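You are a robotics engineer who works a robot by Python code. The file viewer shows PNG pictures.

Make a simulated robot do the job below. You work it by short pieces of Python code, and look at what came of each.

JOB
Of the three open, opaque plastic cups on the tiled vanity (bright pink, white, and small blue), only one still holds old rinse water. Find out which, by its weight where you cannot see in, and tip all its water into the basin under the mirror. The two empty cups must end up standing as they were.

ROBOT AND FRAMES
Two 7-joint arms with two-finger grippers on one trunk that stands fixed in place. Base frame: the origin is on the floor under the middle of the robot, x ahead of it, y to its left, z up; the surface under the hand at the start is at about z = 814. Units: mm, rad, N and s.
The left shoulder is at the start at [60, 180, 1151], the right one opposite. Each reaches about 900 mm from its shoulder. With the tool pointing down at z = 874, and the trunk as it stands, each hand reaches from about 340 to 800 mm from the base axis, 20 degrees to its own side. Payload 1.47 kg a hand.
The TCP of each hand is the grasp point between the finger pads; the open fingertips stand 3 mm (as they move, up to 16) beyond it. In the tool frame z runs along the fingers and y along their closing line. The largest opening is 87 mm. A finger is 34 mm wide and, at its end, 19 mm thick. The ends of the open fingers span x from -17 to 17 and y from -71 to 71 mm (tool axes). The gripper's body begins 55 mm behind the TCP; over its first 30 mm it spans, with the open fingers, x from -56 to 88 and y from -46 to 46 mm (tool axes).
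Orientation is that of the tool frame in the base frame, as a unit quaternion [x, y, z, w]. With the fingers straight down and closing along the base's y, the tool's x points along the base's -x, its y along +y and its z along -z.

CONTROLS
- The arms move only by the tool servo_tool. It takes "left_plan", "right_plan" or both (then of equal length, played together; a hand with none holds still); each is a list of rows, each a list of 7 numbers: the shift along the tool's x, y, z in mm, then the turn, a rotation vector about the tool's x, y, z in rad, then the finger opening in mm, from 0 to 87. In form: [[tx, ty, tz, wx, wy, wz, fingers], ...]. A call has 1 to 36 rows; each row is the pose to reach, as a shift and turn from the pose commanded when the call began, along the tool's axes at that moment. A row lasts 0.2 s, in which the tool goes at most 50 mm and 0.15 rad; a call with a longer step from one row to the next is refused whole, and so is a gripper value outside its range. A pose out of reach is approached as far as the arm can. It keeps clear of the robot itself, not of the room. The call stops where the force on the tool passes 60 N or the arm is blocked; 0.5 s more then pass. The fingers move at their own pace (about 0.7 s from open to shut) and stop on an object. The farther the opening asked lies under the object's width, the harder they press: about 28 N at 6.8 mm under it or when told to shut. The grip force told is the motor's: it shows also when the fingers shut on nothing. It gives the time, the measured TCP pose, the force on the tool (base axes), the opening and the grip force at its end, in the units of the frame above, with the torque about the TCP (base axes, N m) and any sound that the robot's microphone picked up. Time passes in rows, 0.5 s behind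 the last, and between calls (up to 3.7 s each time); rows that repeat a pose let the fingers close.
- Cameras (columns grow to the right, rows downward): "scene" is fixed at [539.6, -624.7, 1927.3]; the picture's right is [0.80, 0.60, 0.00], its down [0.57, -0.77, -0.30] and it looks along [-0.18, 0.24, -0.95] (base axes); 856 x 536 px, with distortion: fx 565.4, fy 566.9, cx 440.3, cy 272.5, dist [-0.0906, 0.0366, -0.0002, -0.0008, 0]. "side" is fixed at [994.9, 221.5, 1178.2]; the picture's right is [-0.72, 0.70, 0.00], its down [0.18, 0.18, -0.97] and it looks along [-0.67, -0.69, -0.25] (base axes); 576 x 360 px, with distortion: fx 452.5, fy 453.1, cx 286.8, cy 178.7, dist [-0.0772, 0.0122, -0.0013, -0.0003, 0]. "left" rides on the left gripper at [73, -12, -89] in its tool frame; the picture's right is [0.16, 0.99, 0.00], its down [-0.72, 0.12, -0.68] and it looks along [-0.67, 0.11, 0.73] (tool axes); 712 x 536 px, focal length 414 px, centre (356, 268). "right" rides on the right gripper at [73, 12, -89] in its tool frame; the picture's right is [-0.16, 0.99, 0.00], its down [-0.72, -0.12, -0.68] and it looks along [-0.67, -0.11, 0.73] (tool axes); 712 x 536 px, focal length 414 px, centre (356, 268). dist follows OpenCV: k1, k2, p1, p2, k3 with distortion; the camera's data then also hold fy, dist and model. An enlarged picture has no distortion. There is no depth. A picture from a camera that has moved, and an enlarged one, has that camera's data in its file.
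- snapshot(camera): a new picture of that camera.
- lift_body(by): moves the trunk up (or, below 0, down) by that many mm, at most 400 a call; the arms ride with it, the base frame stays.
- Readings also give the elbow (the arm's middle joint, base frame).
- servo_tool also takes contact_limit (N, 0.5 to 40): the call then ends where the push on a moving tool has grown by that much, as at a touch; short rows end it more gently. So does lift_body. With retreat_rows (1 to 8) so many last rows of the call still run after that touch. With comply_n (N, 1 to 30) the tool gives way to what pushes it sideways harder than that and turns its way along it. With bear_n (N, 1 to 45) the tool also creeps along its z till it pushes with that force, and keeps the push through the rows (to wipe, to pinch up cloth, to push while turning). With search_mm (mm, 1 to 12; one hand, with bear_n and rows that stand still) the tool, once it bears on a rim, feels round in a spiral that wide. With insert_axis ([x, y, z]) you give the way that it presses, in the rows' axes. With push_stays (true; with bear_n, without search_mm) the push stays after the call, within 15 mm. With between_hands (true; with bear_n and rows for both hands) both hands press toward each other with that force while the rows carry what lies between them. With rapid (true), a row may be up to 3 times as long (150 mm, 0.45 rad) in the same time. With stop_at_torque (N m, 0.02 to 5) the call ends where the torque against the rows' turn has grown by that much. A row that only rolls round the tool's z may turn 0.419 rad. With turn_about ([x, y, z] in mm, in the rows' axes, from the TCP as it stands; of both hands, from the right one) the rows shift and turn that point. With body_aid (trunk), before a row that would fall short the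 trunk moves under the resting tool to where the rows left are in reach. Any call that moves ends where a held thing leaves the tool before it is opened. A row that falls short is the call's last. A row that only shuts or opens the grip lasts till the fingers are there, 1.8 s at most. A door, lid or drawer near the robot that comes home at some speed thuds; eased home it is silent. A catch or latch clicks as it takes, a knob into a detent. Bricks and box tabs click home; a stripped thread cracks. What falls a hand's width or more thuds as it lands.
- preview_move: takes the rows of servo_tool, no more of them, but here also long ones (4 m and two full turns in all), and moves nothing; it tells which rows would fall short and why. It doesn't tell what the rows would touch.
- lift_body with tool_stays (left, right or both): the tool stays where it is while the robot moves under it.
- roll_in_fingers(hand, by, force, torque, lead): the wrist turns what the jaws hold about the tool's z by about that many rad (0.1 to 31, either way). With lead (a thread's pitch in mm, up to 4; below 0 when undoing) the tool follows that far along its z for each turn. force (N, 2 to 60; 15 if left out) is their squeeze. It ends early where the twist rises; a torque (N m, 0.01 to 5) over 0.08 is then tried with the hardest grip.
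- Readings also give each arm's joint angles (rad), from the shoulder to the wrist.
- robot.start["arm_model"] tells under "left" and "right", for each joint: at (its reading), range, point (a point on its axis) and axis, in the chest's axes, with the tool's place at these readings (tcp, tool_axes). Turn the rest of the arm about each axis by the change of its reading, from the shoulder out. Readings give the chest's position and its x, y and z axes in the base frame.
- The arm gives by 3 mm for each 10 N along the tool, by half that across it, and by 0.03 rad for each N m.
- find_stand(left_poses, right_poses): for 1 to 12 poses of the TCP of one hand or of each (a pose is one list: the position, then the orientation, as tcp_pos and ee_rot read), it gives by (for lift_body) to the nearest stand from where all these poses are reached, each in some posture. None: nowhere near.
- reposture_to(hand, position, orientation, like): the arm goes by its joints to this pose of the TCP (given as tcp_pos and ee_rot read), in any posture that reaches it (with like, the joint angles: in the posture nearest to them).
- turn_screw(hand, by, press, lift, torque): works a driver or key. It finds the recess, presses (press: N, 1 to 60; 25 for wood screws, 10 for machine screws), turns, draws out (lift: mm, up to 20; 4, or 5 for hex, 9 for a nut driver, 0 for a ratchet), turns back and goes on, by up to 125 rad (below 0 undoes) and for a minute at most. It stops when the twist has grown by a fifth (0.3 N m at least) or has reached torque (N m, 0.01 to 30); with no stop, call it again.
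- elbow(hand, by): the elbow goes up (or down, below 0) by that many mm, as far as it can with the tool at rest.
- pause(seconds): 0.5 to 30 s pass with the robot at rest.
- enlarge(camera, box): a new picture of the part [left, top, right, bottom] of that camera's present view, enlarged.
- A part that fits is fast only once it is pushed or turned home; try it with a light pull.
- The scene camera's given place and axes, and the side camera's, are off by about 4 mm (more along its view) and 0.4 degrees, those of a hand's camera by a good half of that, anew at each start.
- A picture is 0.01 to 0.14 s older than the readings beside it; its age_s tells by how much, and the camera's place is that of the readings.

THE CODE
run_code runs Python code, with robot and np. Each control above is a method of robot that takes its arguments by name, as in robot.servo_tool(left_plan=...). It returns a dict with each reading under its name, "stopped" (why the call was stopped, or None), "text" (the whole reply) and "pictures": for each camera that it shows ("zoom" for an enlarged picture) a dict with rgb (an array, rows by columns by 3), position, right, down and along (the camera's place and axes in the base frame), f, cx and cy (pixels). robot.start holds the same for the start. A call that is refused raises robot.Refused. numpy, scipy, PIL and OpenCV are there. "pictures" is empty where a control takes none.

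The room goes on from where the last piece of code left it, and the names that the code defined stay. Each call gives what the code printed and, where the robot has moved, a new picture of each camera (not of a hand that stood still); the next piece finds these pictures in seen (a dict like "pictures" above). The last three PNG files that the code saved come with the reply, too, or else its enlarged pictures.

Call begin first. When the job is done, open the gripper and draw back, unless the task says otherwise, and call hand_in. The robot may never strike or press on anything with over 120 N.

Request:
begin()

```text
The code runs in /workdir/runs/start0.
time_s: 0.0
left_tcp_pos: [459.3, -70.8, 1150.8]
left_ee_rot: [-0.001, 1.0, -0.001, 0.0]
left_ft_force: [-0.8, -0.7, 0.9]
left_wrist_torque: [0.03, 0.01, -0.02]
left_width: 86.5
left_gripper_force: 0.1
left_joint angles: [-0.641, 0.553, 0.007, 1.738, -0.318, 1.087, 0.829]
left_elbow: [238.0, 155.3, 1465.8]
right_tcp_pos: [421.9, -486.3, 1196.9]
right_ee_rot: [0.0, 1.0, 0.0, 0.0]
right_ft_force: [-0.3, 0.1, -0.2]
right_wrist_torque: [0.0, -0.03, 0.01]
right_width: 86.8
right_gripper_force: 0.1
right_joint angles: [0.503, 0.117, -0.016, 1.649, -0.321, 1.213, -0.429]
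right_elbow: [130.6, -338.4, 1474.8]
trunk travel left (down, up): [-150.0, 80.0]
chest position: [30.6, 0.1, 1150.1]
chest axes: [[1.0, -0.0004, 0.0], [0.0004, 1.0, 0.0], [0.0, 0.0, 1.0]]
at 0 s; pictures: scene, right, left, side
```

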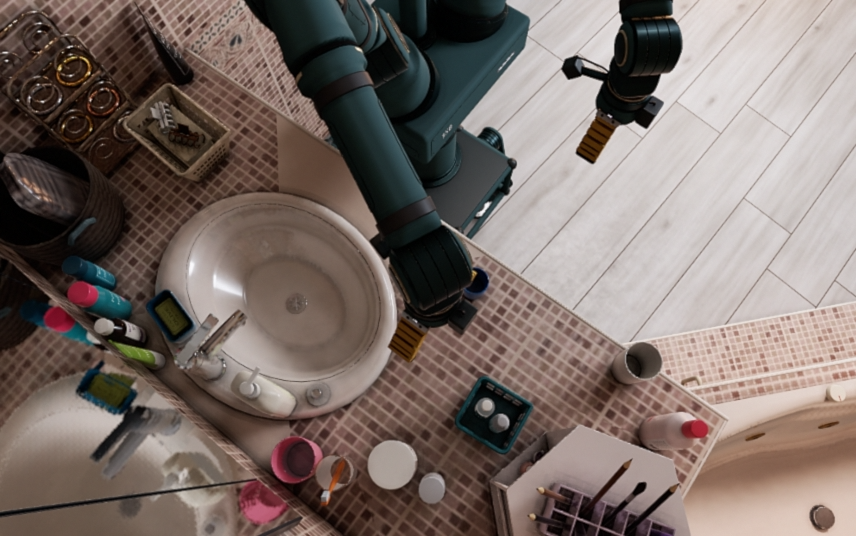

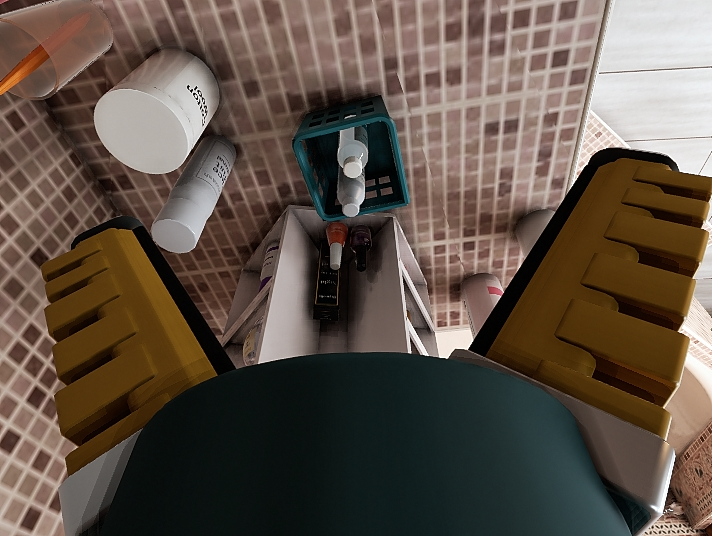

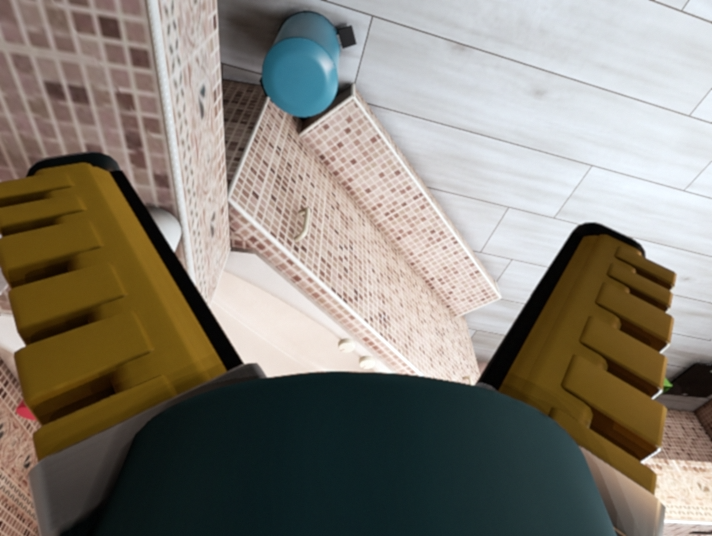

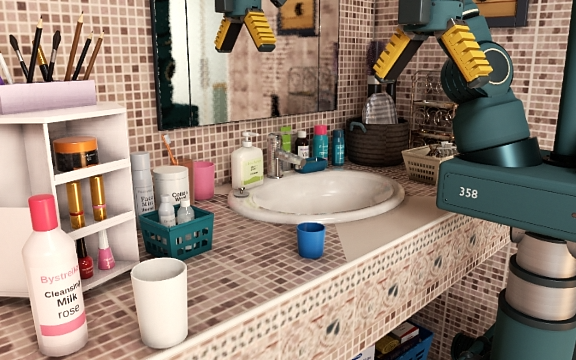

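```python
import json
print({k:(v if k not in('pictures','text') else '...') for k,v in robot.start.items()})
for c,p in robot.start['pictures'].items():
    print(c,{k:(v if k!='rgb' else v.shape) for k,v in p.items()})
r1=robot.enlarge(camera='scene',box=[240,400,460,536])
r2=robot.enlarge(camera='scene',box=[560,300,760,470])
r3=robot.enlarge(camera='scene',box=[420,230,540,330])
```

```text
{'stopped': None, 'text': '...', 'time_s': 0.0, 'left_tcp_pos': [459.3, -70.8, 1150.8], 'left_ee_rot': [-0.001, 1.0, -0.001, 0.0], 'left_ft_force': [-0.8, -0.7, 0.9], 'left_wrist_torque': [0.03, 0.01, -0.02], 'left_width': 86.5, 'left_gripper_force': 0.1, 'left_joint angles': [-0.641, 0.553, 0.007, 1.738, -0.318, 1.087, 0.829], 'left_elbow': [238.0, 155.3, 1465.8], 'right_tcp_pos': [421.9, -486.3, 1196.9], 'right_ee_rot': [0.0, 1.0, 0.0, 0.0], 'right_ft_force': [-0.3, 0.1, -0.2], 'right_wrist_torque': [0.0, -0.03, 0.01], 'right_width': 86.8, 'right_gripper_force': 0.1, 'right_joint angles': [0.503, 0.117, -0.016, 1.649, -0.321, 1.213, -0.429], 'right_elbow': [130.6, -338.4, 1474.8], 'trunk travel left (down, up)': [-150.0, 80.0], 'chest position': [30.6, 0.1, 1150.1], 'chest axes': [[1.0, -0.0004, 0.0], [0.0004, 1.0, 0.0], [0.0, 0.0, 1.0]], 'pictures': '...', 'arm_model': {'left': {'at': [-0.64141, 0.55362, 0.00628, 1.73887, -0.318, 1.08717, 0.82903], 'range': [[-2.25147, 2.25147], [-1.46608, 2.05949], [-2.56563, 2.56563], [0.03491, 2.56563], [-2.86234, 2.86234], [-2.00713, 2.00713], [-3.00197, 3.00197]], 'point': [[30.0, 122.9, -155.6], [30.0, 179.7, 0.0], [76.0, 179.3, 99.0], [208.8, 153.4, 318.2], [292.9, 78.9, 299.8], [429.5, -70.3, 193.5], [429.5, -70.3, 123.5]], 'axis': [[0.0, 0.3429, 0.9394], [0.5983, 0.7527, -0.2748], [-0.4213, 0.0038, -0.9069], [0.6025, 0.7486, -0.2767],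 [-0.5979, 0.653, 0.4649], [0.7376, 0.6753, 0.0], [0.0, 0.0, 1.0]], 'slides': [False, False, False, False, False, False, False], 'tcp': [429.5, -70.3, 1.1], 'tool_axes': [[-1.0, 0.0004, 0.0], [0.0004, 1.0, 0.0], [0.0, 0.0, -1.0]]}, 'right': {'at': [0.503, 0.11694, -0.01571, 1.65021, -0.32149, 1.21318, -0.42918], 'range': [[-2.25147, 2.25147], [-1.46608, 2.05949], [-2.56563, 2.56563], [0.03491, 2.56563], [-2.86234, 2.86234], [-2.00713, 2.00713], [-3.00197, 3.00197]], 'point': [[30.0, -122.9, -155.6], [30.0, -179.7, 0.0], [41.2, -222.7, 99.8], [99.6, -338.7, 322.1], [197.5, -396.7, 317.9], [392.1, -485.8, 237.9], [392.1, -485.8, 167.9]], 'axis': [[0.0, 0.3429, -0.9394], [0.4821, 0.823, 0.3004], [0.1022, -0.3934, 0.9137], [0.4957, 0.8164, 0.2961], [0.8516, -0.3902, -0.35], [0.4166, 0.9091, 0.0001], [0.0, 0.0001, -1.0]], 'slides': [False, False, False, False, False, False, False], 'tcp': [392.1, -485.8, 45.5], 'tool_axes': [[-1.0, 0.0005, 0.0], [0.0005, 1.0, 0.0001], [0.0, 0.0001, -1.0]]}}}
scene {'position': array([ 539.6, -624.7, 1927.3]), 'right': array([0.8034, 0.5954, 0.    ]), 'down': array([ 0.5674, -0.7657, -0.3027]), 'along': array([-0.1802,  0.2432, -0.9531]), 'f': 565.4, 'cx': 440.3, 'cy': 272.5, 'fy': 566.9, 'dist': array([-0.0906,  0.0366, -0.0002, -0.0008,  0.    ]), 'model': 'radial', 'age_s': 0.119, 'rgb': (536, 856, 3)}
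right {'position': array([ 348.9, -474.3, 1285.2]), 'right': array([ 1.587e-01,  9.873e-01, -8.000e-04]), 'down': array([ 0.7233, -0.1156,  0.6808]), 'along': array([ 0.6721, -0.1086, -0.7325]), 'f': 414.0, 'cx': 356.0, 'cy': 268.0, 'age_s': 0.108, 'rgb': (536, 712, 3)}
left {'position': array([ 387.4,  -83.5, 1240.3]), 'right': array([-0.1572,  0.9876,  0.0011]), 'down': array([0.7236, 0.1145, 0.6806]), 'along': array([ 0.6721,  0.1078, -0.7326]), 'f': 414.0, 'cx': 356.0, 'cy': 268.0, 'age_s': 0.091, 'rgb': (536, 712, 3)}
side {'position': array([ 994.9,  221.5, 1178.2]), 'right': array([-0.7177,  0.6963,  0.    ]), 'down': array([ 0.176 ,  0.1814, -0.9675]), 'along': array([-0.6737, -0.6944, -0.2528]), 'f': 452.5, 'cx': 286.8, 'cy': 178.7, 'fy': 453.1, 'dist': array([-0.0772,  0.0122, -0.0013, -0.0003,  0.    ]), 'model': 'radial', 'age_s': 0.093, 'rgb': (360, 576, 3)}
at 0 s; pictures: 002_zoom.png, 003_zoom.png, 004_zoom.png
```

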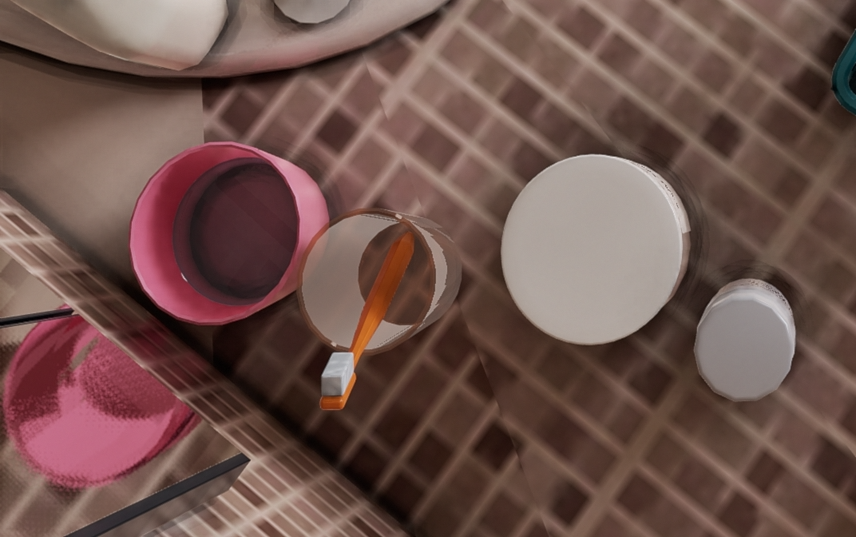

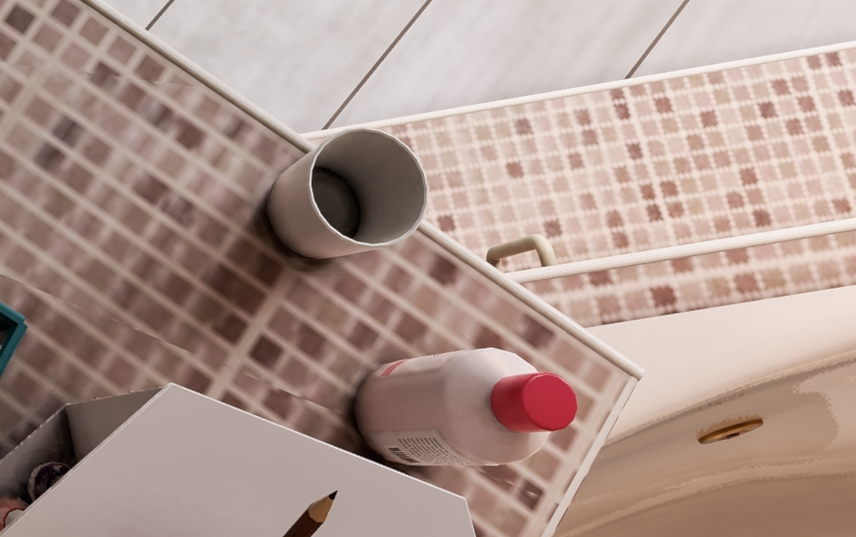

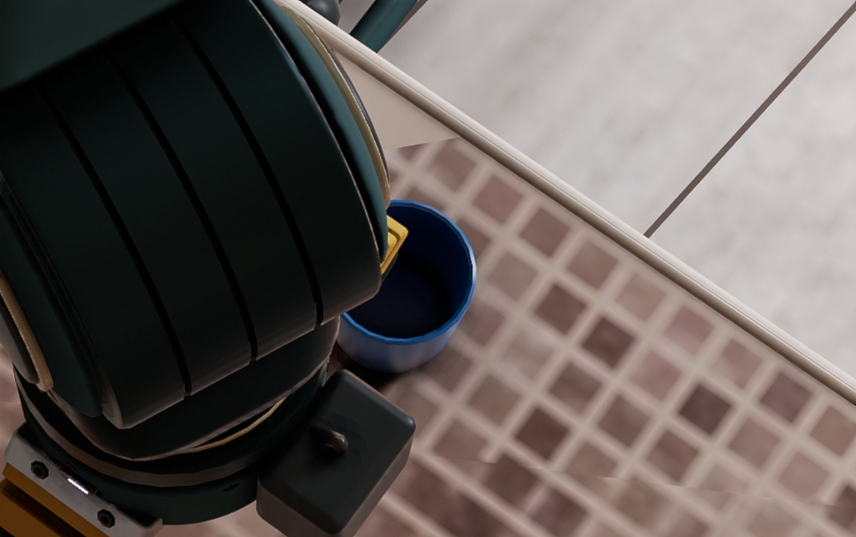

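```python
import cv2
from PIL import Image
from scipy.spatial.transform import Rotation as Rot
np.set_printoptions(precision=3,suppress=True)
def ray(p,u,v):
    fy=p.get('fy',p['f'])
    if 'dist' in p and p['dist'] is not None:
        K=np.array([[p['f'],0,p['cx']],[0,fy,p['cy']],[0,0,1]])
        x,y=cv2.undistortPoints(np.array([[[u,v]]],float),K,np.array(p['dist']))[0,0]
    else: x,y=(u-p['cx'])/p['f'],(v-p['cy'])/fy
    d=np.array(p['along'])+x*np.array(p['right'])+y*np.array(p['down'])
    return np.array(p['position'],float),d/np.linalg.norm(d)
def onz(p,u,v,z):
    o,d=ray(p,u,v); return o+d*(z-o[2])/d[2]
def proj(p,X):
    X=np.atleast_2d(np.array(X,float))-np.array(p['position'])
    c=np.stack([X@np.array(p['right']),X@np.array(p['down']),X@np.array(p['along'])],1)
    fy=p.get('fy',p['f'])
    K=np.array([[p['f'],0,p['cx']],[0,fy,p['cy']],[0,0,1]])
    d=np.array(p['dist']) if p.get('dist') is not None else np.zeros(5)
    return cv2.projectPoints(c,np.zeros(3),np.zeros(3),K,d)[0][:,0]
def tri(*obs):
    A=np.zeros((3,3));b=np.zeros(3)
    rs=[ray(*o) for o in obs]
    for o,d in rs:
        M=np.eye(3)-np.outer(d,d);A+=M;b+=M@o
    X=np.linalg.solve(A,b)
    return X,[round(float(np.linalg.norm(np.cross(X-o,d))),1) for o,d in rs]
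S0=robot.start['pictures']
Z1,Z2,Z3=[r['pictures']['zoom'] for r in (r1,r2,r3)]
print({k:v for k,v in Z1.items() if k!='rgb'})
s1=robot.enlarge(camera='side',box=[120,110,280,220])['pictures']['zoom']
s2=robot.enlarge(camera='side',box=[0,190,272,360])['pictures']['zoom']
s3=robot.enlarge(camera='side',box=[210,140,420,270])['pictures']['zoom']
```

```text
{'position': array([ 539.6, -624.7, 1927.3]), 'right': array([0.803, 0.595, 0.   ]), 'down': array([ 0.567, -0.766, -0.303]), 'along': array([-0.18 ,  0.243, -0.953]), 'f': 2129.8, 'cx': 777.6, 'cy': -481.6, 'age_s': 0.119}
at 0 s; pictures: 005_zoom.png, 006_zoom.png, 007_zoom.png
```

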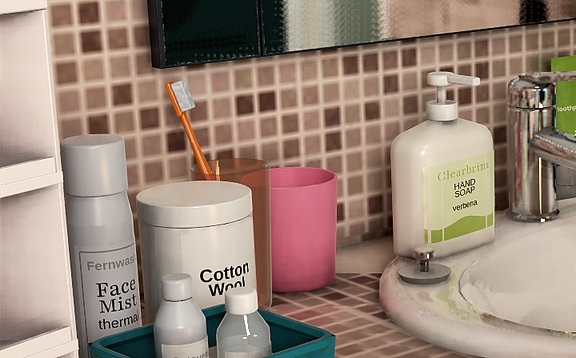

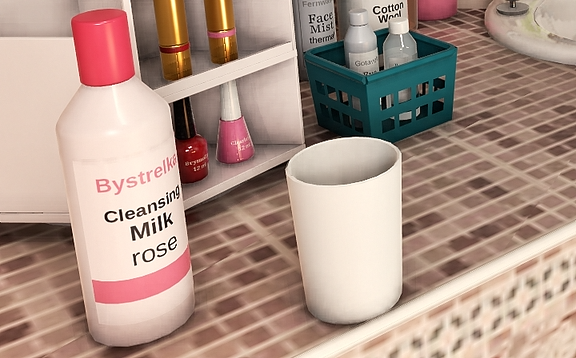

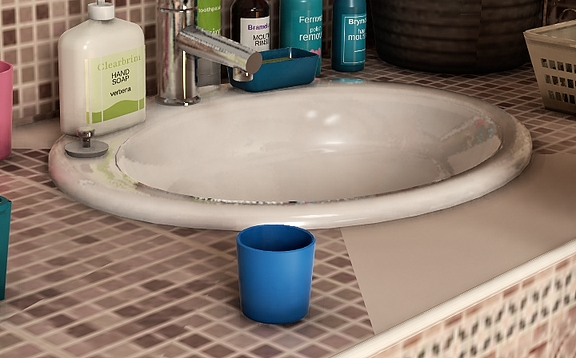

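```python
sc=S0['scene'];sd=S0['side']
pk=tri((Z1,215,233),(s1,297,176));print('pink rim',pk)
wh=tri((Z2,369,187),(s2,344,162));print('white rim',wh)
bl=tri((Z3,405,271),(s3,276,237));print('blue rim',bl)
print('glass rim',tri((Z1,368,281),(s1,229,166)))
print('cotton lid',tri((Z1,592,249),(s1,194,195)))
print('mist top',tri((Z1,745,350),(s1,92,141)))
print('brush top',tri((Z1,335,400),(s1,175,83)))
print('milk top',tri((Z2,549,401),(s2,98,18)))
print('soap pump',tri((sc,250,388),(s1,440,75)))
print('tap top',tri((sc,187,358),(s1,533,80)))
print('tap spout',tri((sc,240,316),(s3,252,60)))
print('plug knob',tri((sc,317,394),(s1,425,250)))
print('drain',onz(sc,296,302,700),onz(sc,296,302,750))
for n,uv in dict(a=(280,194),b=(396,310),c=(300,418),d=(157,285),e=(200,212),f=(360,230),g=(370,385)).items(): print(n,onz(sc,*uv,825))
print('edge',onz(sc,445,225,814),onz(sc,620,345,814),onz(sc,727,420,814),onz(sc,190,52,814))
print('wall',onz(Z1,400,530,814),onz(Z1,215,370,814))
print('mirror corner',onz(sd,160,130,1000))
for X,P,w in ((pk[0],Z1,170),(wh[0],Z2,118),(bl[0],Z3,143)):
    dd=(X-P['position'])@P['along'];print(w*dd/P['f'])
```

```text
pink rim (array([ 340.182, -786.906,  909.917]), [5.3, 5.3])
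white rim (array([ 743.283, -280.185,  915.451]), [1.7, 1.7])
blue rim (array([ 403.729, -325.744,  873.477]), [2.8, 2.8])
glass rim (array([ 415.155, -759.93 ,  934.607]), [1.6, 1.6])
cotton lid (array([ 485.869, -690.799,  935.238]), [1.8, 1.8])
mist top (array([ 563.528, -680.886,  986.824]), [1.8, 1.8])
brush top (array([ 440.015, -793.195,  998.561]), [3.3, 3.3])
milk top (array([ 852.099, -356.135, 1019.074]), [0.6, 0.6])
soap pump (array([ 226.091, -732.382,  988.068]), [2.3, 2.3])
tap top (array([  93.883, -762.942,  965.142]), [4.0, 4.0])
tap spout (array([  89.968, -653.254,  898.657]), [3.8, 3.8])
plug knob (array([ 290.956, -678.44 ,  858.444]), [3.5, 3.5])
drain [  87.84 -560.95  700.  ] [ 106.245 -563.547  750.   ]
a [ -52.22  -406.946  825.   ]
b [ 306.68  -459.527  825.   ]
c [ 289.126 -736.69   825.   ]
d [-124.316 -714.839  825.   ]
e [-165.287 -541.832  825.   ]
f [ 140.15  -368.787  825.   ]
g [ 357.537 -607.134  825.   ]
edge [ 274.292 -249.866  814.   ] [ 709.49  -248.205  814.   ] [ 960.467 -249.051  814.   ] [-494.027 -252.027  814.   ]
wall [ 485.667 -854.133  814.   ] [ 368.015 -852.974  814.   ]
mirror corner [ 405.525 -872.812 1000.   ]
77.11817004754896
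69.56588407949958
51.977163771246985
at 0 s; pictures: none, as the robot has not moved
```

```python
last=robot.start
def upd(r):
    global last
    last=r; return r
def pose(h='right',r=None):
    r=r or last
    return np.array(r[h+'_tcp_pos'],float),Rot.from_quat(r[h+'_ee_rot'])
R_DOWN=Rot.from_quat([0,1,0,0])
def RZ(d): return Rot.from_euler('z',d,degrees=True)
def RX(d): return Rot.from_euler('x',d,degrees=True)
def RY(d): return Rot.from_euler('y',d,degrees=True)
def rows_for(poses,w,h='right'):
    p0,R0=pose(h)
    return [list(map(float,list(R0.inv().apply(p-p0))+list((R0.inv()*R).as_rotvec())+[w])) for p,R in poses]
def interp(p0,R0,p1,R1,step=25,astep=0.08,ease=True):
    rv=(R0.inv()*R1).as_rotvec()
    n=max(1,int(np.ceil(max(np.linalg.norm(p1-p0)/step,np.linalg.norm(rv)/astep)*(1.5 if ease else 1))))
    out=[]
    for i in range(1,n+1):
        s=i/n
        if ease: s=s*s*(3-2*s)
        out.append((p0+(p1-p0)*s,R0*Rot.from_rotvec(rv*s)))
    return out
def show(r,h='right'):
    print('t',r['time_s'],'stopped',r['stopped'],'pos',r[h+'_tcp_pos'],'rot',r[h+'_ee_rot'],'F',r[h+'_ft_force'],'T',r[h+'_wrist_torque'],'w',r[h+'_width'],'gf',r[h+'_gripper_force'],'q',r[h+'_joint angles'],'elb',r[h+'_elbow'])
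    for l in r['text'].split('\n'):
        if any(k in l.lower() for k in('sound','short','heard','thud','click')): print('  >>',l)
def play(poses,w,h='right',**kw):
    r=None
    for i in range(0,len(poses),36):
        r=upd(robot.servo_tool(**{h+'_plan':rows_for(poses[i:i+36],w,h)},**kw))
        if r['stopped']: break
    show(r,h); return r
def goto(p,R,w,h='right',step=30,astep=0.11,ease=True,**kw):
    p0,R0=pose(h)
    return play(interp(p0,R0,np.array(p,float),R,step,astep,ease),w,h,**kw)
def prev(poses,w,h='right'):
    r=robot.preview_move(**{h+'_plan':rows_for(poses,w,h)}); print(r['text']); return r
Rv=RZ(-90)*R_DOWN
print(Rv.as_matrix())
prev([(np.array([340,-630,1130.]),Rv)],87)
r=goto([340,-630,1130],Rv,87)
V1=robot.snapshot(camera='right')['pictures']['right']
```

```text
[[-0.  1.  0.]
 [ 1.  0.  0.]
 [ 0.  0. -1.]]
every row is in reach
t 4.7 stopped None pos [338.9, -629.5, 1129.1] rot [0.707, 0.707, 0.0, -0.002] F [-0.3, 0.7, -0.5] T [0.02, 0.02, -0.01] w 86.8 gf 0.0 q [0.663, 0.25, -0.314, 1.529, -0.138, 1.093, 0.66] elb [148.8, -377.9, 1444.1]
at 5 s; pictures: scene, right, side
```

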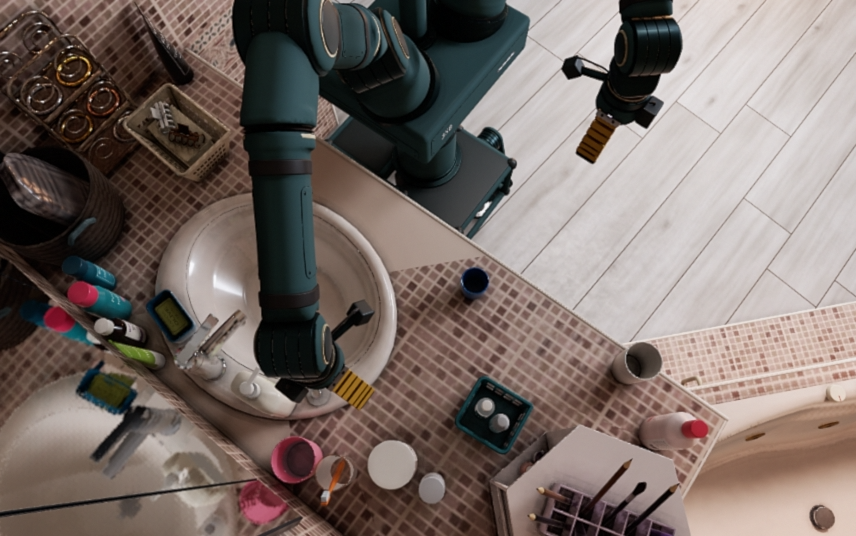

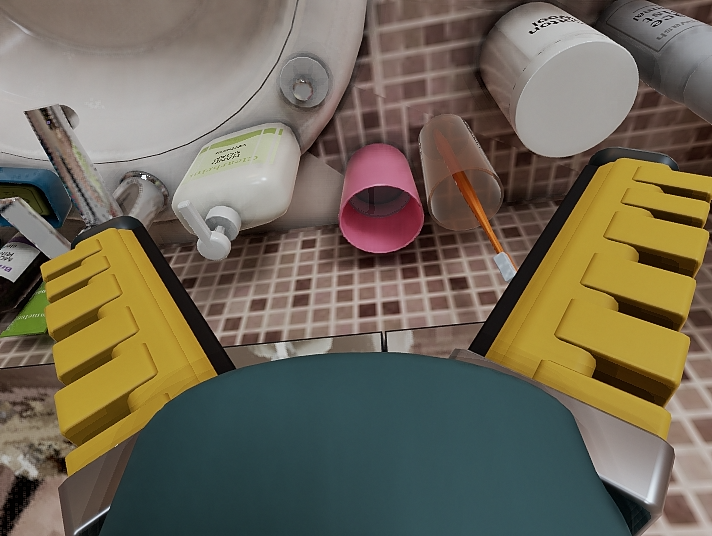

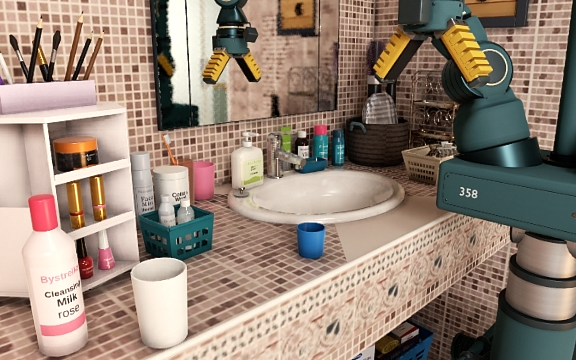

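```python
P1=robot.enlarge(camera='right',box=[300,110,520,280])['pictures']['zoom']
B1=robot.enlarge(camera='scene',box=[440,258,510,308])['pictures']['zoom']
W1=robot.enlarge(camera='scene',box=[595,332,680,392])['pictures']['zoom']
def gam(a,g=0.5): return (255*(a/255.)**g).astype(np.uint8)
Image.fromarray(P1['rgb']).save('p1.png');Image.fromarray(gam(B1['rgb'],0.45)).save('b1.png');Image.fromarray(gam(W1['rgb'],0.6)).save('w1.png')
```

```text
at 5 s; pictures: p1.png, b1.png, w1.png
```

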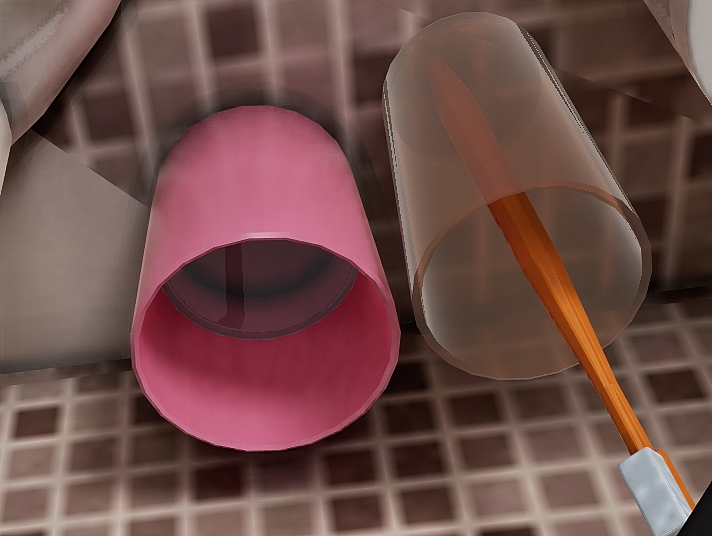

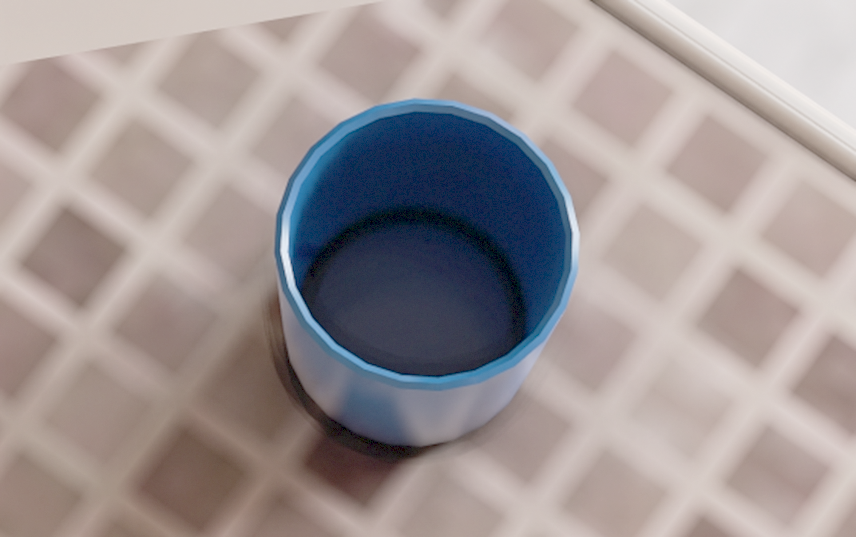

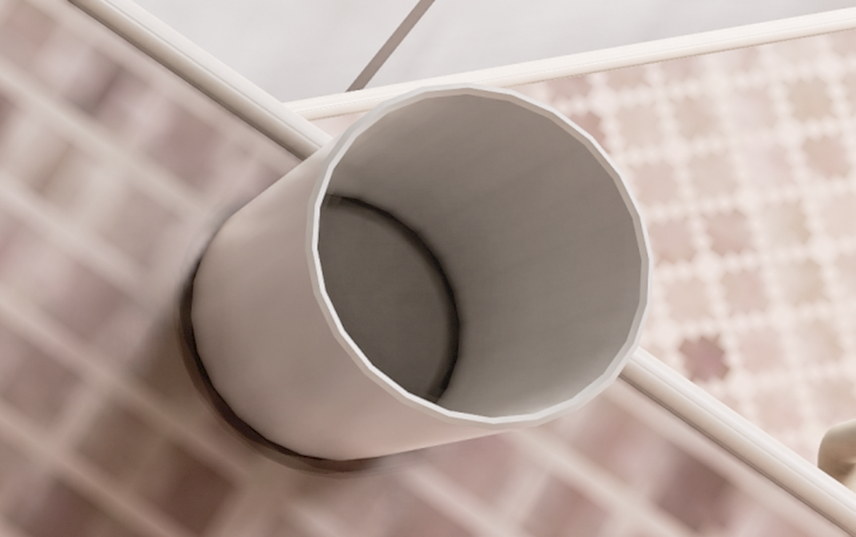

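```python
r=goto([300,-690,1100],Rv,30)
V2=robot.snapshot(camera='right')['pictures']['right']
r=upd(robot.servo_tool(left_plan=[[0,0,-0,0,0,0,30]]*2)); show(r,'left')
G1=robot.enlarge(camera='side',box=[340,0,530,120])['pictures']['zoom']
print(proj(V2,pk[0]))
u,v=proj(V2,pk[0])[0]
P2=robot.enlarge(camera='right',box=[int(u-110),int(v-105),int(u+110),int(v+65)])['pictures']['zoom']
```

```text
t 6.4 stopped None pos [300.8, -690.5, 1100.3] rot [0.707, 0.707, 0.0, 0.003] F [0.3, -0.9, -0.6] T [0.0, 0.0, 0.0] w 31.7 gf 4.3 q [0.815, 0.349, -0.339, 1.414, -0.04, 1.075, 0.468] elb [159.1, -410.5, 1418.9]
t 7.8 stopped None pos [459.3, -70.8, 1150.8] rot [-0.001, 1.0, -0.001, 0.0] F [0.5, -0.3, 0.3] T [-0.02, -0.02, 0.0] w 32.2 gf 4.9 q [-0.642, 0.553, 0.007, 1.738, -0.318, 1.087, 0.829] elb [238.0, 155.3, 1465.8]
[[425.263 173.846]]
at 8 s; pictures: scene, right, left, side, 018_zoom.png, 019_zoom.png
```

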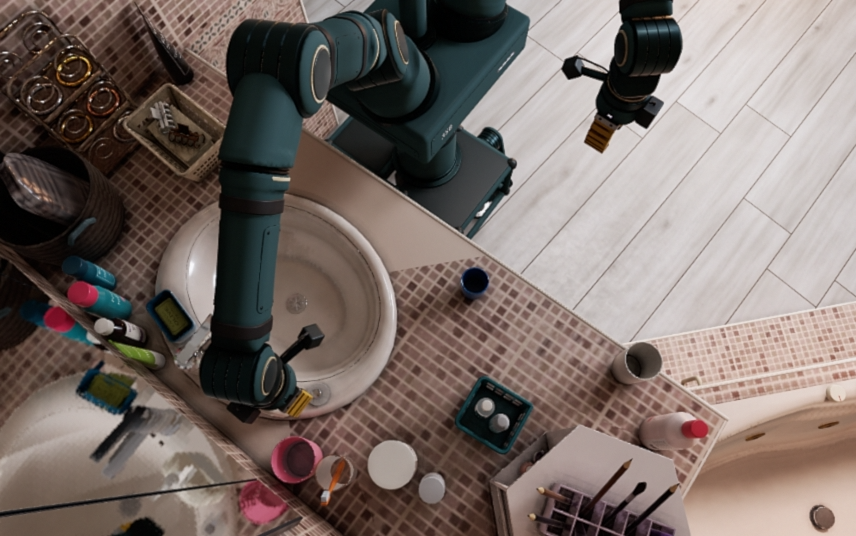

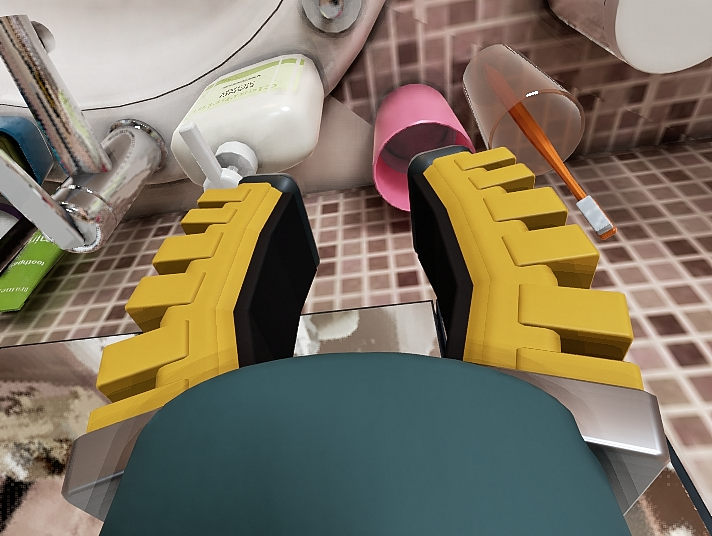

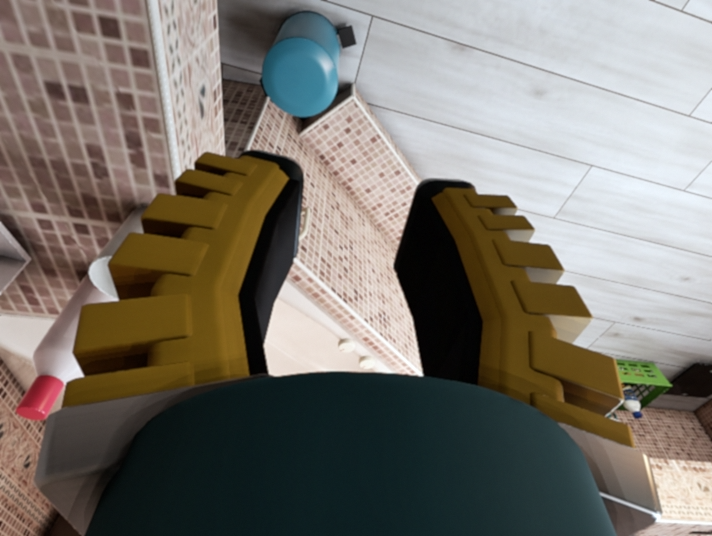

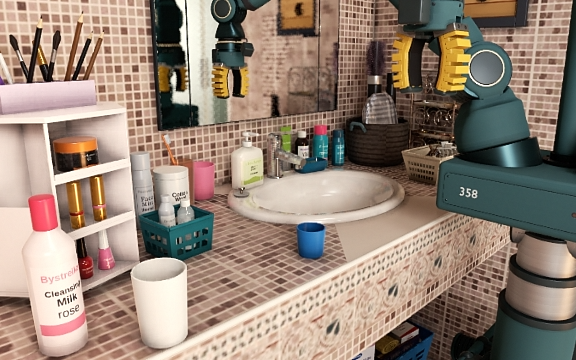

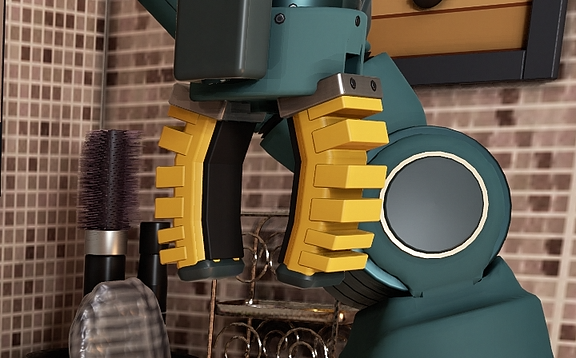

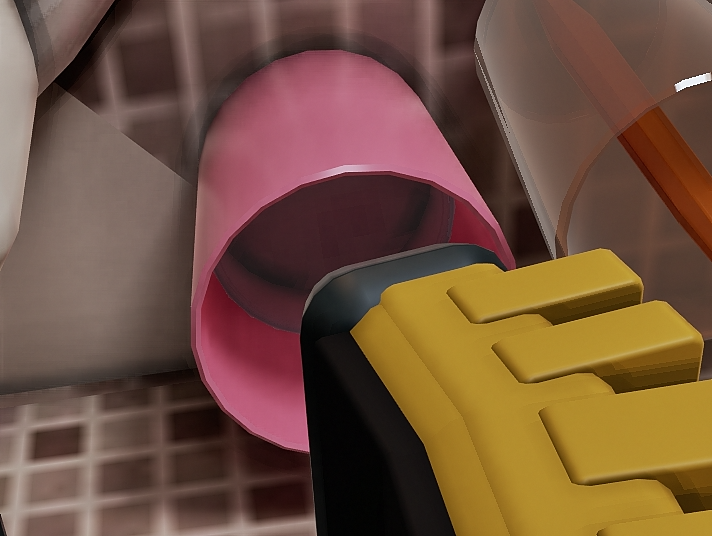

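```python
r=goto([459,-71,1110],RZ(28.6)*R_DOWN,0,h='left')
ims=[]
u,v=proj(sd,[459,-71,1140])[0]
for w in (0,20,45,75):
    r=upd(robot.servo_tool(left_plan=[[0,0,0,0,0,0,w]]*2)); 
    g=robot.enlarge(camera='side',box=[int(u-80),int(v-55),int(u+80),int(v+45)])['pictures']['zoom']
    im=g['rgb'].copy(); p,R=pose('left')
    for y in range(-60,61,10):
        for z in range(-60,21,10):
            a=proj(g,p+R.apply([0,y,z]))[0]
            cv2.circle(im,(int(a[0]),int(a[1])),3 if (y==0 and z==0) else 1,(255,0,0) if (y==0 or z==0) else (0,255,255),-1)
    cv2.putText(im,str(r['left_width']),(10,30),0,1,(255,255,255),2)
    ims.append(im)
Image.fromarray(np.vstack([np.hstack(ims[:2]),np.hstack(ims[2:])])).save('fing.png')
r=goto([459,-71,1150],R_DOWN,87,h='left')
r=upd(robot.servo_tool(right_plan=[[0,0,0,0,0,0,87]]*2))
V2=robot.snapshot(camera='right')['pictures']['right']
u,v=proj(V2,pk[0])[0]
P2=robot.enlarge(camera='right',box=[int(u-110),int(v-105),int(u+110),int(v+65)])['pictures']['zoom']
Image.fromarray(P2['rgb']).save('p2.png')
```

```text
t 9.5 stopped None pos [459.7, -71.7, 1111.5] rot [-0.245, 0.969, 0.0, -0.002] F [0.0, 0.6, 0.8] T [-0.04, 0.0, -0.02] w 0.2 gf 18.0 q [-0.714, 0.604, -0.117, 1.794, -0.264, 0.97, 1.281] elb [241.4, 130.6, 1463.2]
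t 14.8 stopped None pos [458.3, -69.7, 1149.4] rot [-0.002, 1.0, 0.001, 0.001] F [0.0, -0.1, -0.4] T [0.0, -0.01, -0.01] w 87.0 gf 0.0 q [-0.644, 0.555, 0.002, 1.745, -0.319, 1.08, 0.834] elb [239.3, 152.9, 1468.9]
at 16 s; pictures: scene, right, left, side, fing.png, p2.png
```

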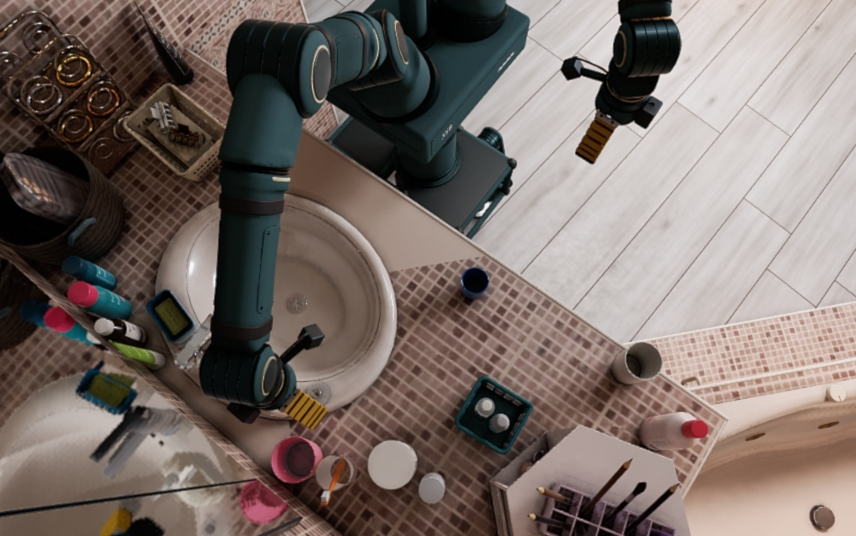

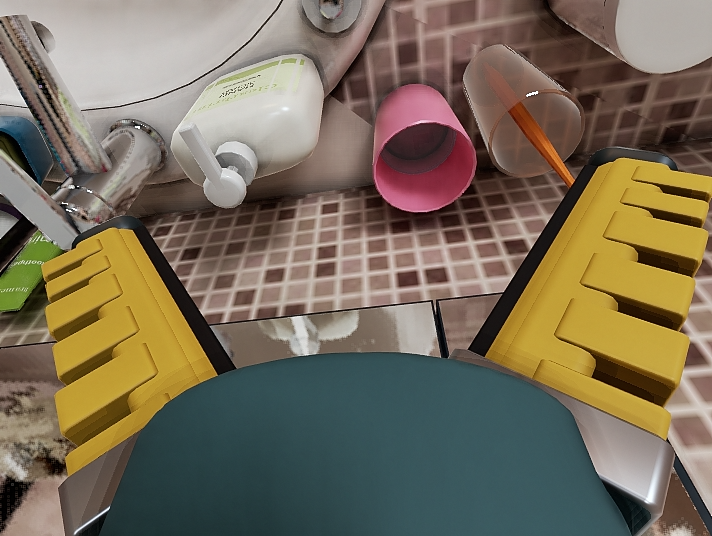

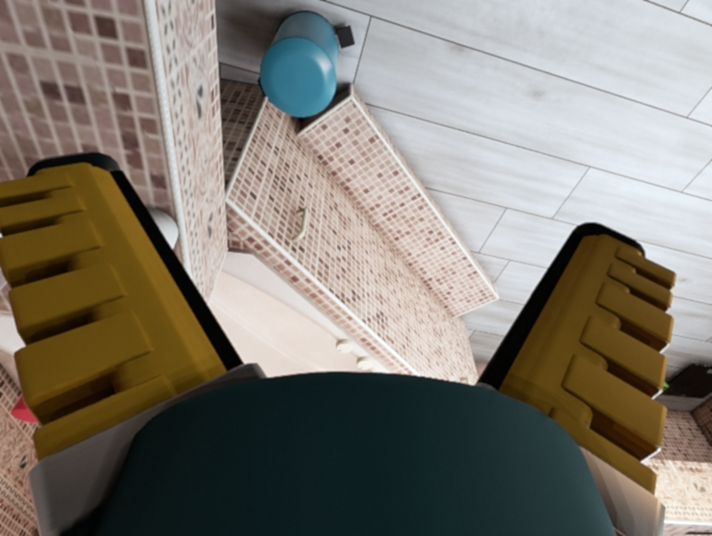

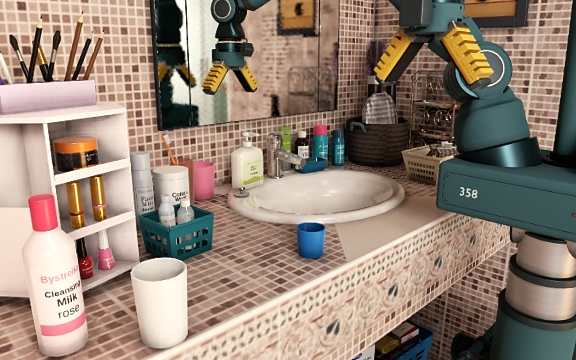

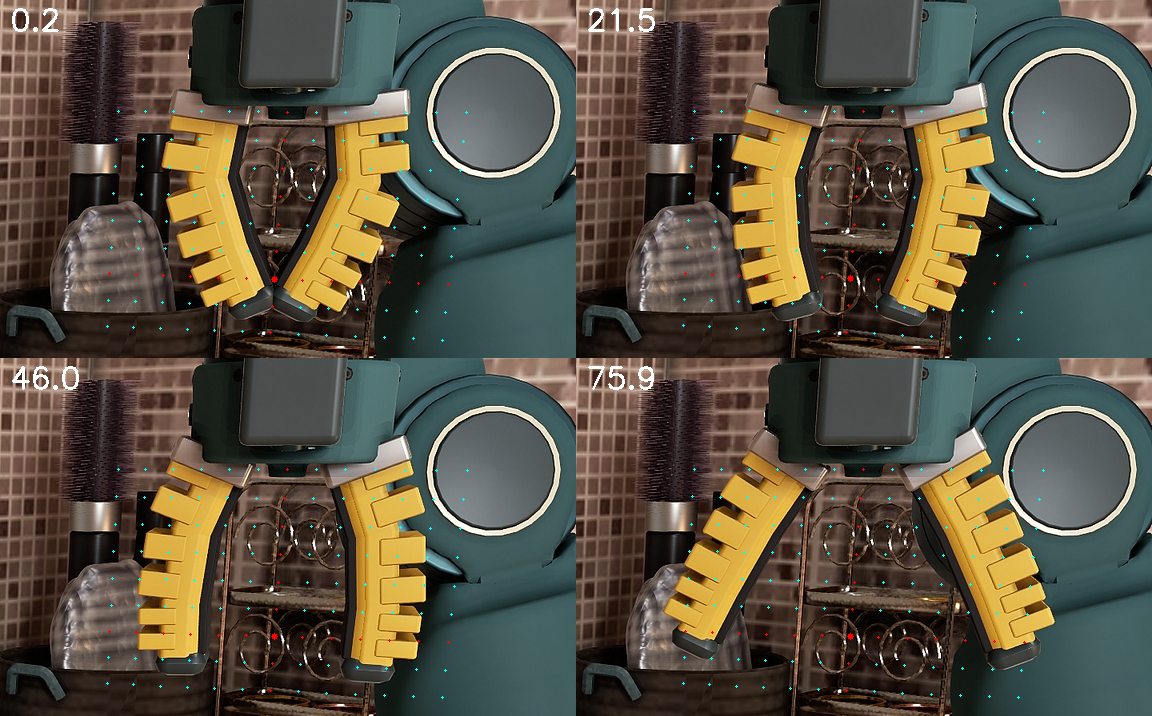

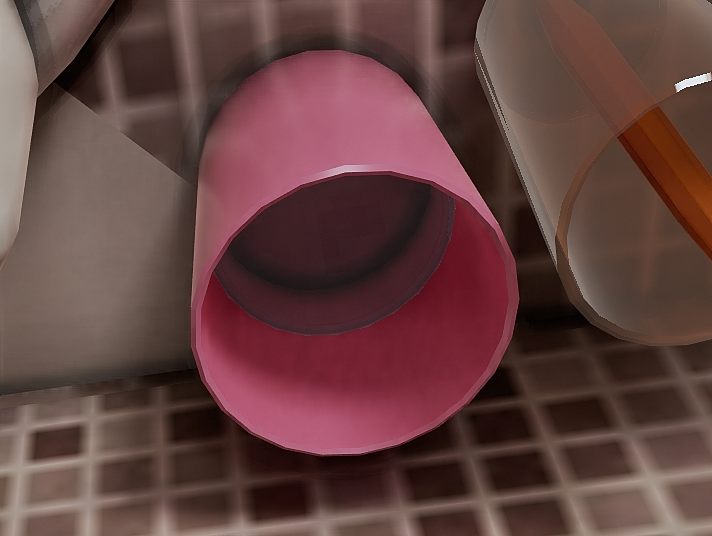

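```python
from scipy.optimize import least_squares
def pinkmask(im):
    a=im.astype(float); return (a[...,0]>90)&(a[...,0]>1.35*a[...,1])&(a[...,2]>1.08*a[...,1])
rimpts={'P1':(P1,[(131,345),(137,378),(152,405),(180,431),(218,447),(265,451),(310,443),(350,425),(381,397),(398,362),(400,330),(255,232),(215,242),(180,263),(310,238),(355,262)]),
'P2':(P2,[(191,330),(197,368),(222,410),(266,441),(330,456),(390,447),(452,418),(497,370),(519,305),(510,250),(480,203),(420,172),(350,165),(295,180),(245,216)]),
'Z1':(Z1,[(130,245),(135,208),(155,174),(185,150),(220,142),(135,275),(155,304),(188,322),(218,325),(250,315)])}
def fitc(sets,x0):
    def f(x):
        return np.concatenate([[np.linalg.norm(onz(P,u,v,x[2])[:2]-x[:2])-x[3] for u,v in pts] for P,pts in sets])
    s=least_squares(f,x0);return s.x,np.abs(s.fun).max()
print('hand only',fitc([rimpts['P1'],rimpts['P2']],[340,-787,910,38]))
print('all',fitc(list(rimpts.values()),[340,-787,910,38]))
for k,(P,pts) in rimpts.items():
    for z in (905,910,915):
        s=least_squares(lambda x:[np.linalg.norm(onz(P,u,v,z)[:2]-x[:2])-x[2] for u,v in pts],[340,-787,38]);print(k,z,s.x,np.abs(s.fun).max().round(1))
# side view: rim's top and foot
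print('side rays at the cup', [ (lambda o,d:(o+d*((np.array([340,-787])-o[:2])@d[:2])/(d[:2]@d[:2])))(*ray(s1,u,v)) for u,v in [(338,176),(334,280)]])
print('soap pump',tri((V1,213,246),(V2,225,190),(sc,250,388)))
print('nozzle',tri((V1,183,205),(V2,186,130)))
print('brush',tri((V1,510,275),(Z1,335,400),(s1,175,83)))
print('knob',tri((V1,303,90),(V2,330,12),(sc,317,394)))
print('mirror seam',tri((V1,384,332),(V2,435,301)))
print('spout',tri((V1,42,110),(sc,240,316),(s3,252,60)))
print('wall',onz(V1,520,205,814),onz(V1,250,234,814),onz(V2,620,152,814),onz(V2,330,191,814))
```

```text
hand only (array([ 338.655, -779.06 ,  918.132,   38.007]), np.float64(0.8494521016408356))
all (array([ 340.198, -790.772,  900.711,   40.03 ]), np.float64(3.462004049662994))
P1 905 [ 338.163 -788.787   39.682] 0.9
P1 910 [ 338.387 -785.115   39.05 ] 0.9
P1 915 [ 338.611 -781.442   38.418] 0.9
P2 905 [ 339.81  -786.79    39.825] 0.4
P2 910 [ 339.331 -783.811   39.126] 0.4
P2 915 [ 338.851 -780.831   38.427] 0.4
Z1 905 [ 344.145 -789.794   39.61 ] 0.3
Z1 910 [ 345.101 -788.986   39.417] 0.3
Z1 915 [ 346.057 -788.179   39.223] 0.3
side rays at the cup [array([ 308.237, -764.888,  909.095]), array([ 313.833, -769.008,  818.918])]
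soap pump (array([ 221.942, -732.25 ,  987.073]), [3.3, 2.4, 5.7])
nozzle (array([ 211.7  , -695.779,  985.128]), [0.3, 0.3])
brush (array([ 437.074, -793.566,  994.34 ]), [6.0, 5.7, 4.0])
knob (array([ 284.924, -683.264,  835.562]), [2.3, 1.7, 3.9])
mirror seam (array([ 332.196, -819.803, 1010.495]), [0.1, 0.1])
spout (array([  90.438, -650.262,  899.021]), [4.5, 6.1, 2.2])
wall [ 496.529 -858.094  814.   ] [ 171.495 -849.704  814.   ] [ 540.557 -851.61   814.   ] [ 248.897 -849.68   814.   ]
at 16 s; pictures: none, as the robot has not moved
```

```python
wp=[(217,272),(232,301),(270,326),(320,335),(370,326),(420,292),(450,240),(455,200)]
print('water',[ (z,least_squares(lambda x:[np.linalg.norm(onz(P2,u,v,z)[:2]-x[:2])-x[2] for u,v in wp],[340,-787,38]).x) for z in (835,845,855,865)])
bp=[(232,255),(270,283),(320,291),(370,277),(410,245)]
print('bottom in',[ (z,least_squares(lambda x:[np.linalg.norm(onz(P2,u,v,z)[:2]-x[:2])-x[2] for u,v in bp],[340,-787,38]).x) for z in (817,822)])
fp=[(215,118),(245,80),(290,54),(335,50),(380,63),(410,90)]
print('foot',[ (z,least_squares(lambda x:[np.linalg.norm(onz(P2,u,v,z)[:2]-x[:2])-x[2] for u,v in fp],[340,-787,38]).x) for z in (814,818)])
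AM=robot.start['arm_model']['right']
def fk(q,chest=None):
    chest=np.array(last['chest position']) if chest is None else chest
    R=np.eye(3);t=np.zeros(3);pts=[];axs=[]
    for i in range(7):
        a=np.array(AM['axis'][i]);a=a/np.linalg.norm(a);p=np.array(AM['point'][i])
        pts.append(R@p+t+chest);axs.append(R@a)
        Ri=Rot.from_rotvec(a*(q[i]-AM['at'][i])).as_matrix()
        t=R@(p-Ri@p)+t;R=R@Ri
    return R@np.array(AM['tcp'])+t+chest,Rot.from_matrix(R@np.array(AM['tool_axes']).T),np.array(pts),np.array(axs)
q=np.array(last['right_joint angles']);p,R,pts,_=fk(q);print(p,R.as_quat(),last['right_tcp_pos'],last['chest position'],pts)
LIM=np.array(AM['range'])
def ik(p,R,q0,chest=None):
    q=np.array(q0,float)
    for it in range(60):
        pp,RR,pts,axs=fk(q,chest)
        e=np.r_[(p-pp)/300,(R*RR.inv()).as_rotvec()]
        if np.linalg.norm(e)<1e-4: break
        J=np.vstack([np.cross(axs,pp-pts).T/300,axs.T])
        dq=J.T@np.linalg.solve(J@J.T+1e-4*np.eye(6),e)
        q=np.clip(q+dq*min(1,0.3/np.abs(dq).max()),LIM[:,0]+.02,LIM[:,1]-.02)
    return q,np.linalg.norm(e)
# basin outline, both views
print('basin inner edge',[onz(sc,u,v,832).round() for u,v in [(186,270),(215,212),(270,203),(340,222),(383,290),(370,345),(310,381),(250,365),(205,330)]])
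```

```text
water [(835, array([ 341.437, -796.282,   35.536])), (845, array([ 340.622, -791.23 ,   34.535])), (855, array([ 339.807, -786.179,   33.534])), (865, array([ 338.991, -781.127,   32.532]))]
bottom in [(817, array([ 341.477, -792.784,   33.662])), (822, array([ 341.088, -790.427,   33.211]))]
foot [(814, array([ 339.753, -786.713,   33.286])), (818, array([ 339.463, -784.907,   32.932]))]
[ 300.767 -690.589 1100.454] [ 0.707  0.707 -0.     0.003] [300.8, -690.8, 1100.1] [30.6, 0.1, 1150.1] [[  60.6   -122.8    994.5  ]
 [  60.599 -179.6   1150.1  ]
 [  86.241 -240.368 1237.188]
 [ 159.742 -408.565 1417.718]
 [ 209.013 -509.74  1400.339]
 [ 299.97  -689.687 1292.85 ]
 [ 300.262 -690.019 1222.852]]
basin inner edge [array([ -93., -654.,  832.]), array([-134., -523.,  832.]), array([ -52., -437.,  832.]), array([  97., -381.,  832.]), array([ 262., -444.,  832.]), array([ 310., -547.,  832.]), array([ 261., -671.,  832.]), array([ 146., -719.,  832.]), array([  26., -722.,  832.])]
at 16 s; pictures: none, as the robot has not moved
```

```python
BS=robot.enlarge(camera='scene',box=[140,180,420,440])['pictures']['zoom']
im=BS['rgb'].copy()
for x in range(-150,351,50):
    for y in range(-750,-349,50):
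        a=proj(BS,[x,y,830])[0];cv2.circle(im,(int(a[0]),int(a[1])),2,(0,0,255),-1)
        if x%100==0 and y%100==0: cv2.putText(im,f'{x},{y}',(int(a[0])+3,int(a[1])),0,0.4,(0,0,160),1)
Image.fromarray(im).save('bs.png')
for z in (930,945): print(z,[onz(V2,u,v,z).round() for u,v in [(320,120),(305,160),(270,175),(175,150)]])
print([onz(V2,u,v,835).round() for u,v in [(315,60),(290,55),(215,80)]])
```

```text
930 [array([ 273., -725.,  930.]), array([ 256., -751.,  930.]), array([ 229., -758.,  930.]), array([ 171., -729.,  930.])]
945 [array([ 275., -718.,  945.]), array([ 260., -743.,  945.]), array([ 234., -750.,  945.]), array([ 180., -723.,  945.])]
[array([ 265., -715.,  835.]), array([ 246., -708.,  835.]), array([ 180., -717.,  835.])]
at 16 s; pictures: bs.png
```

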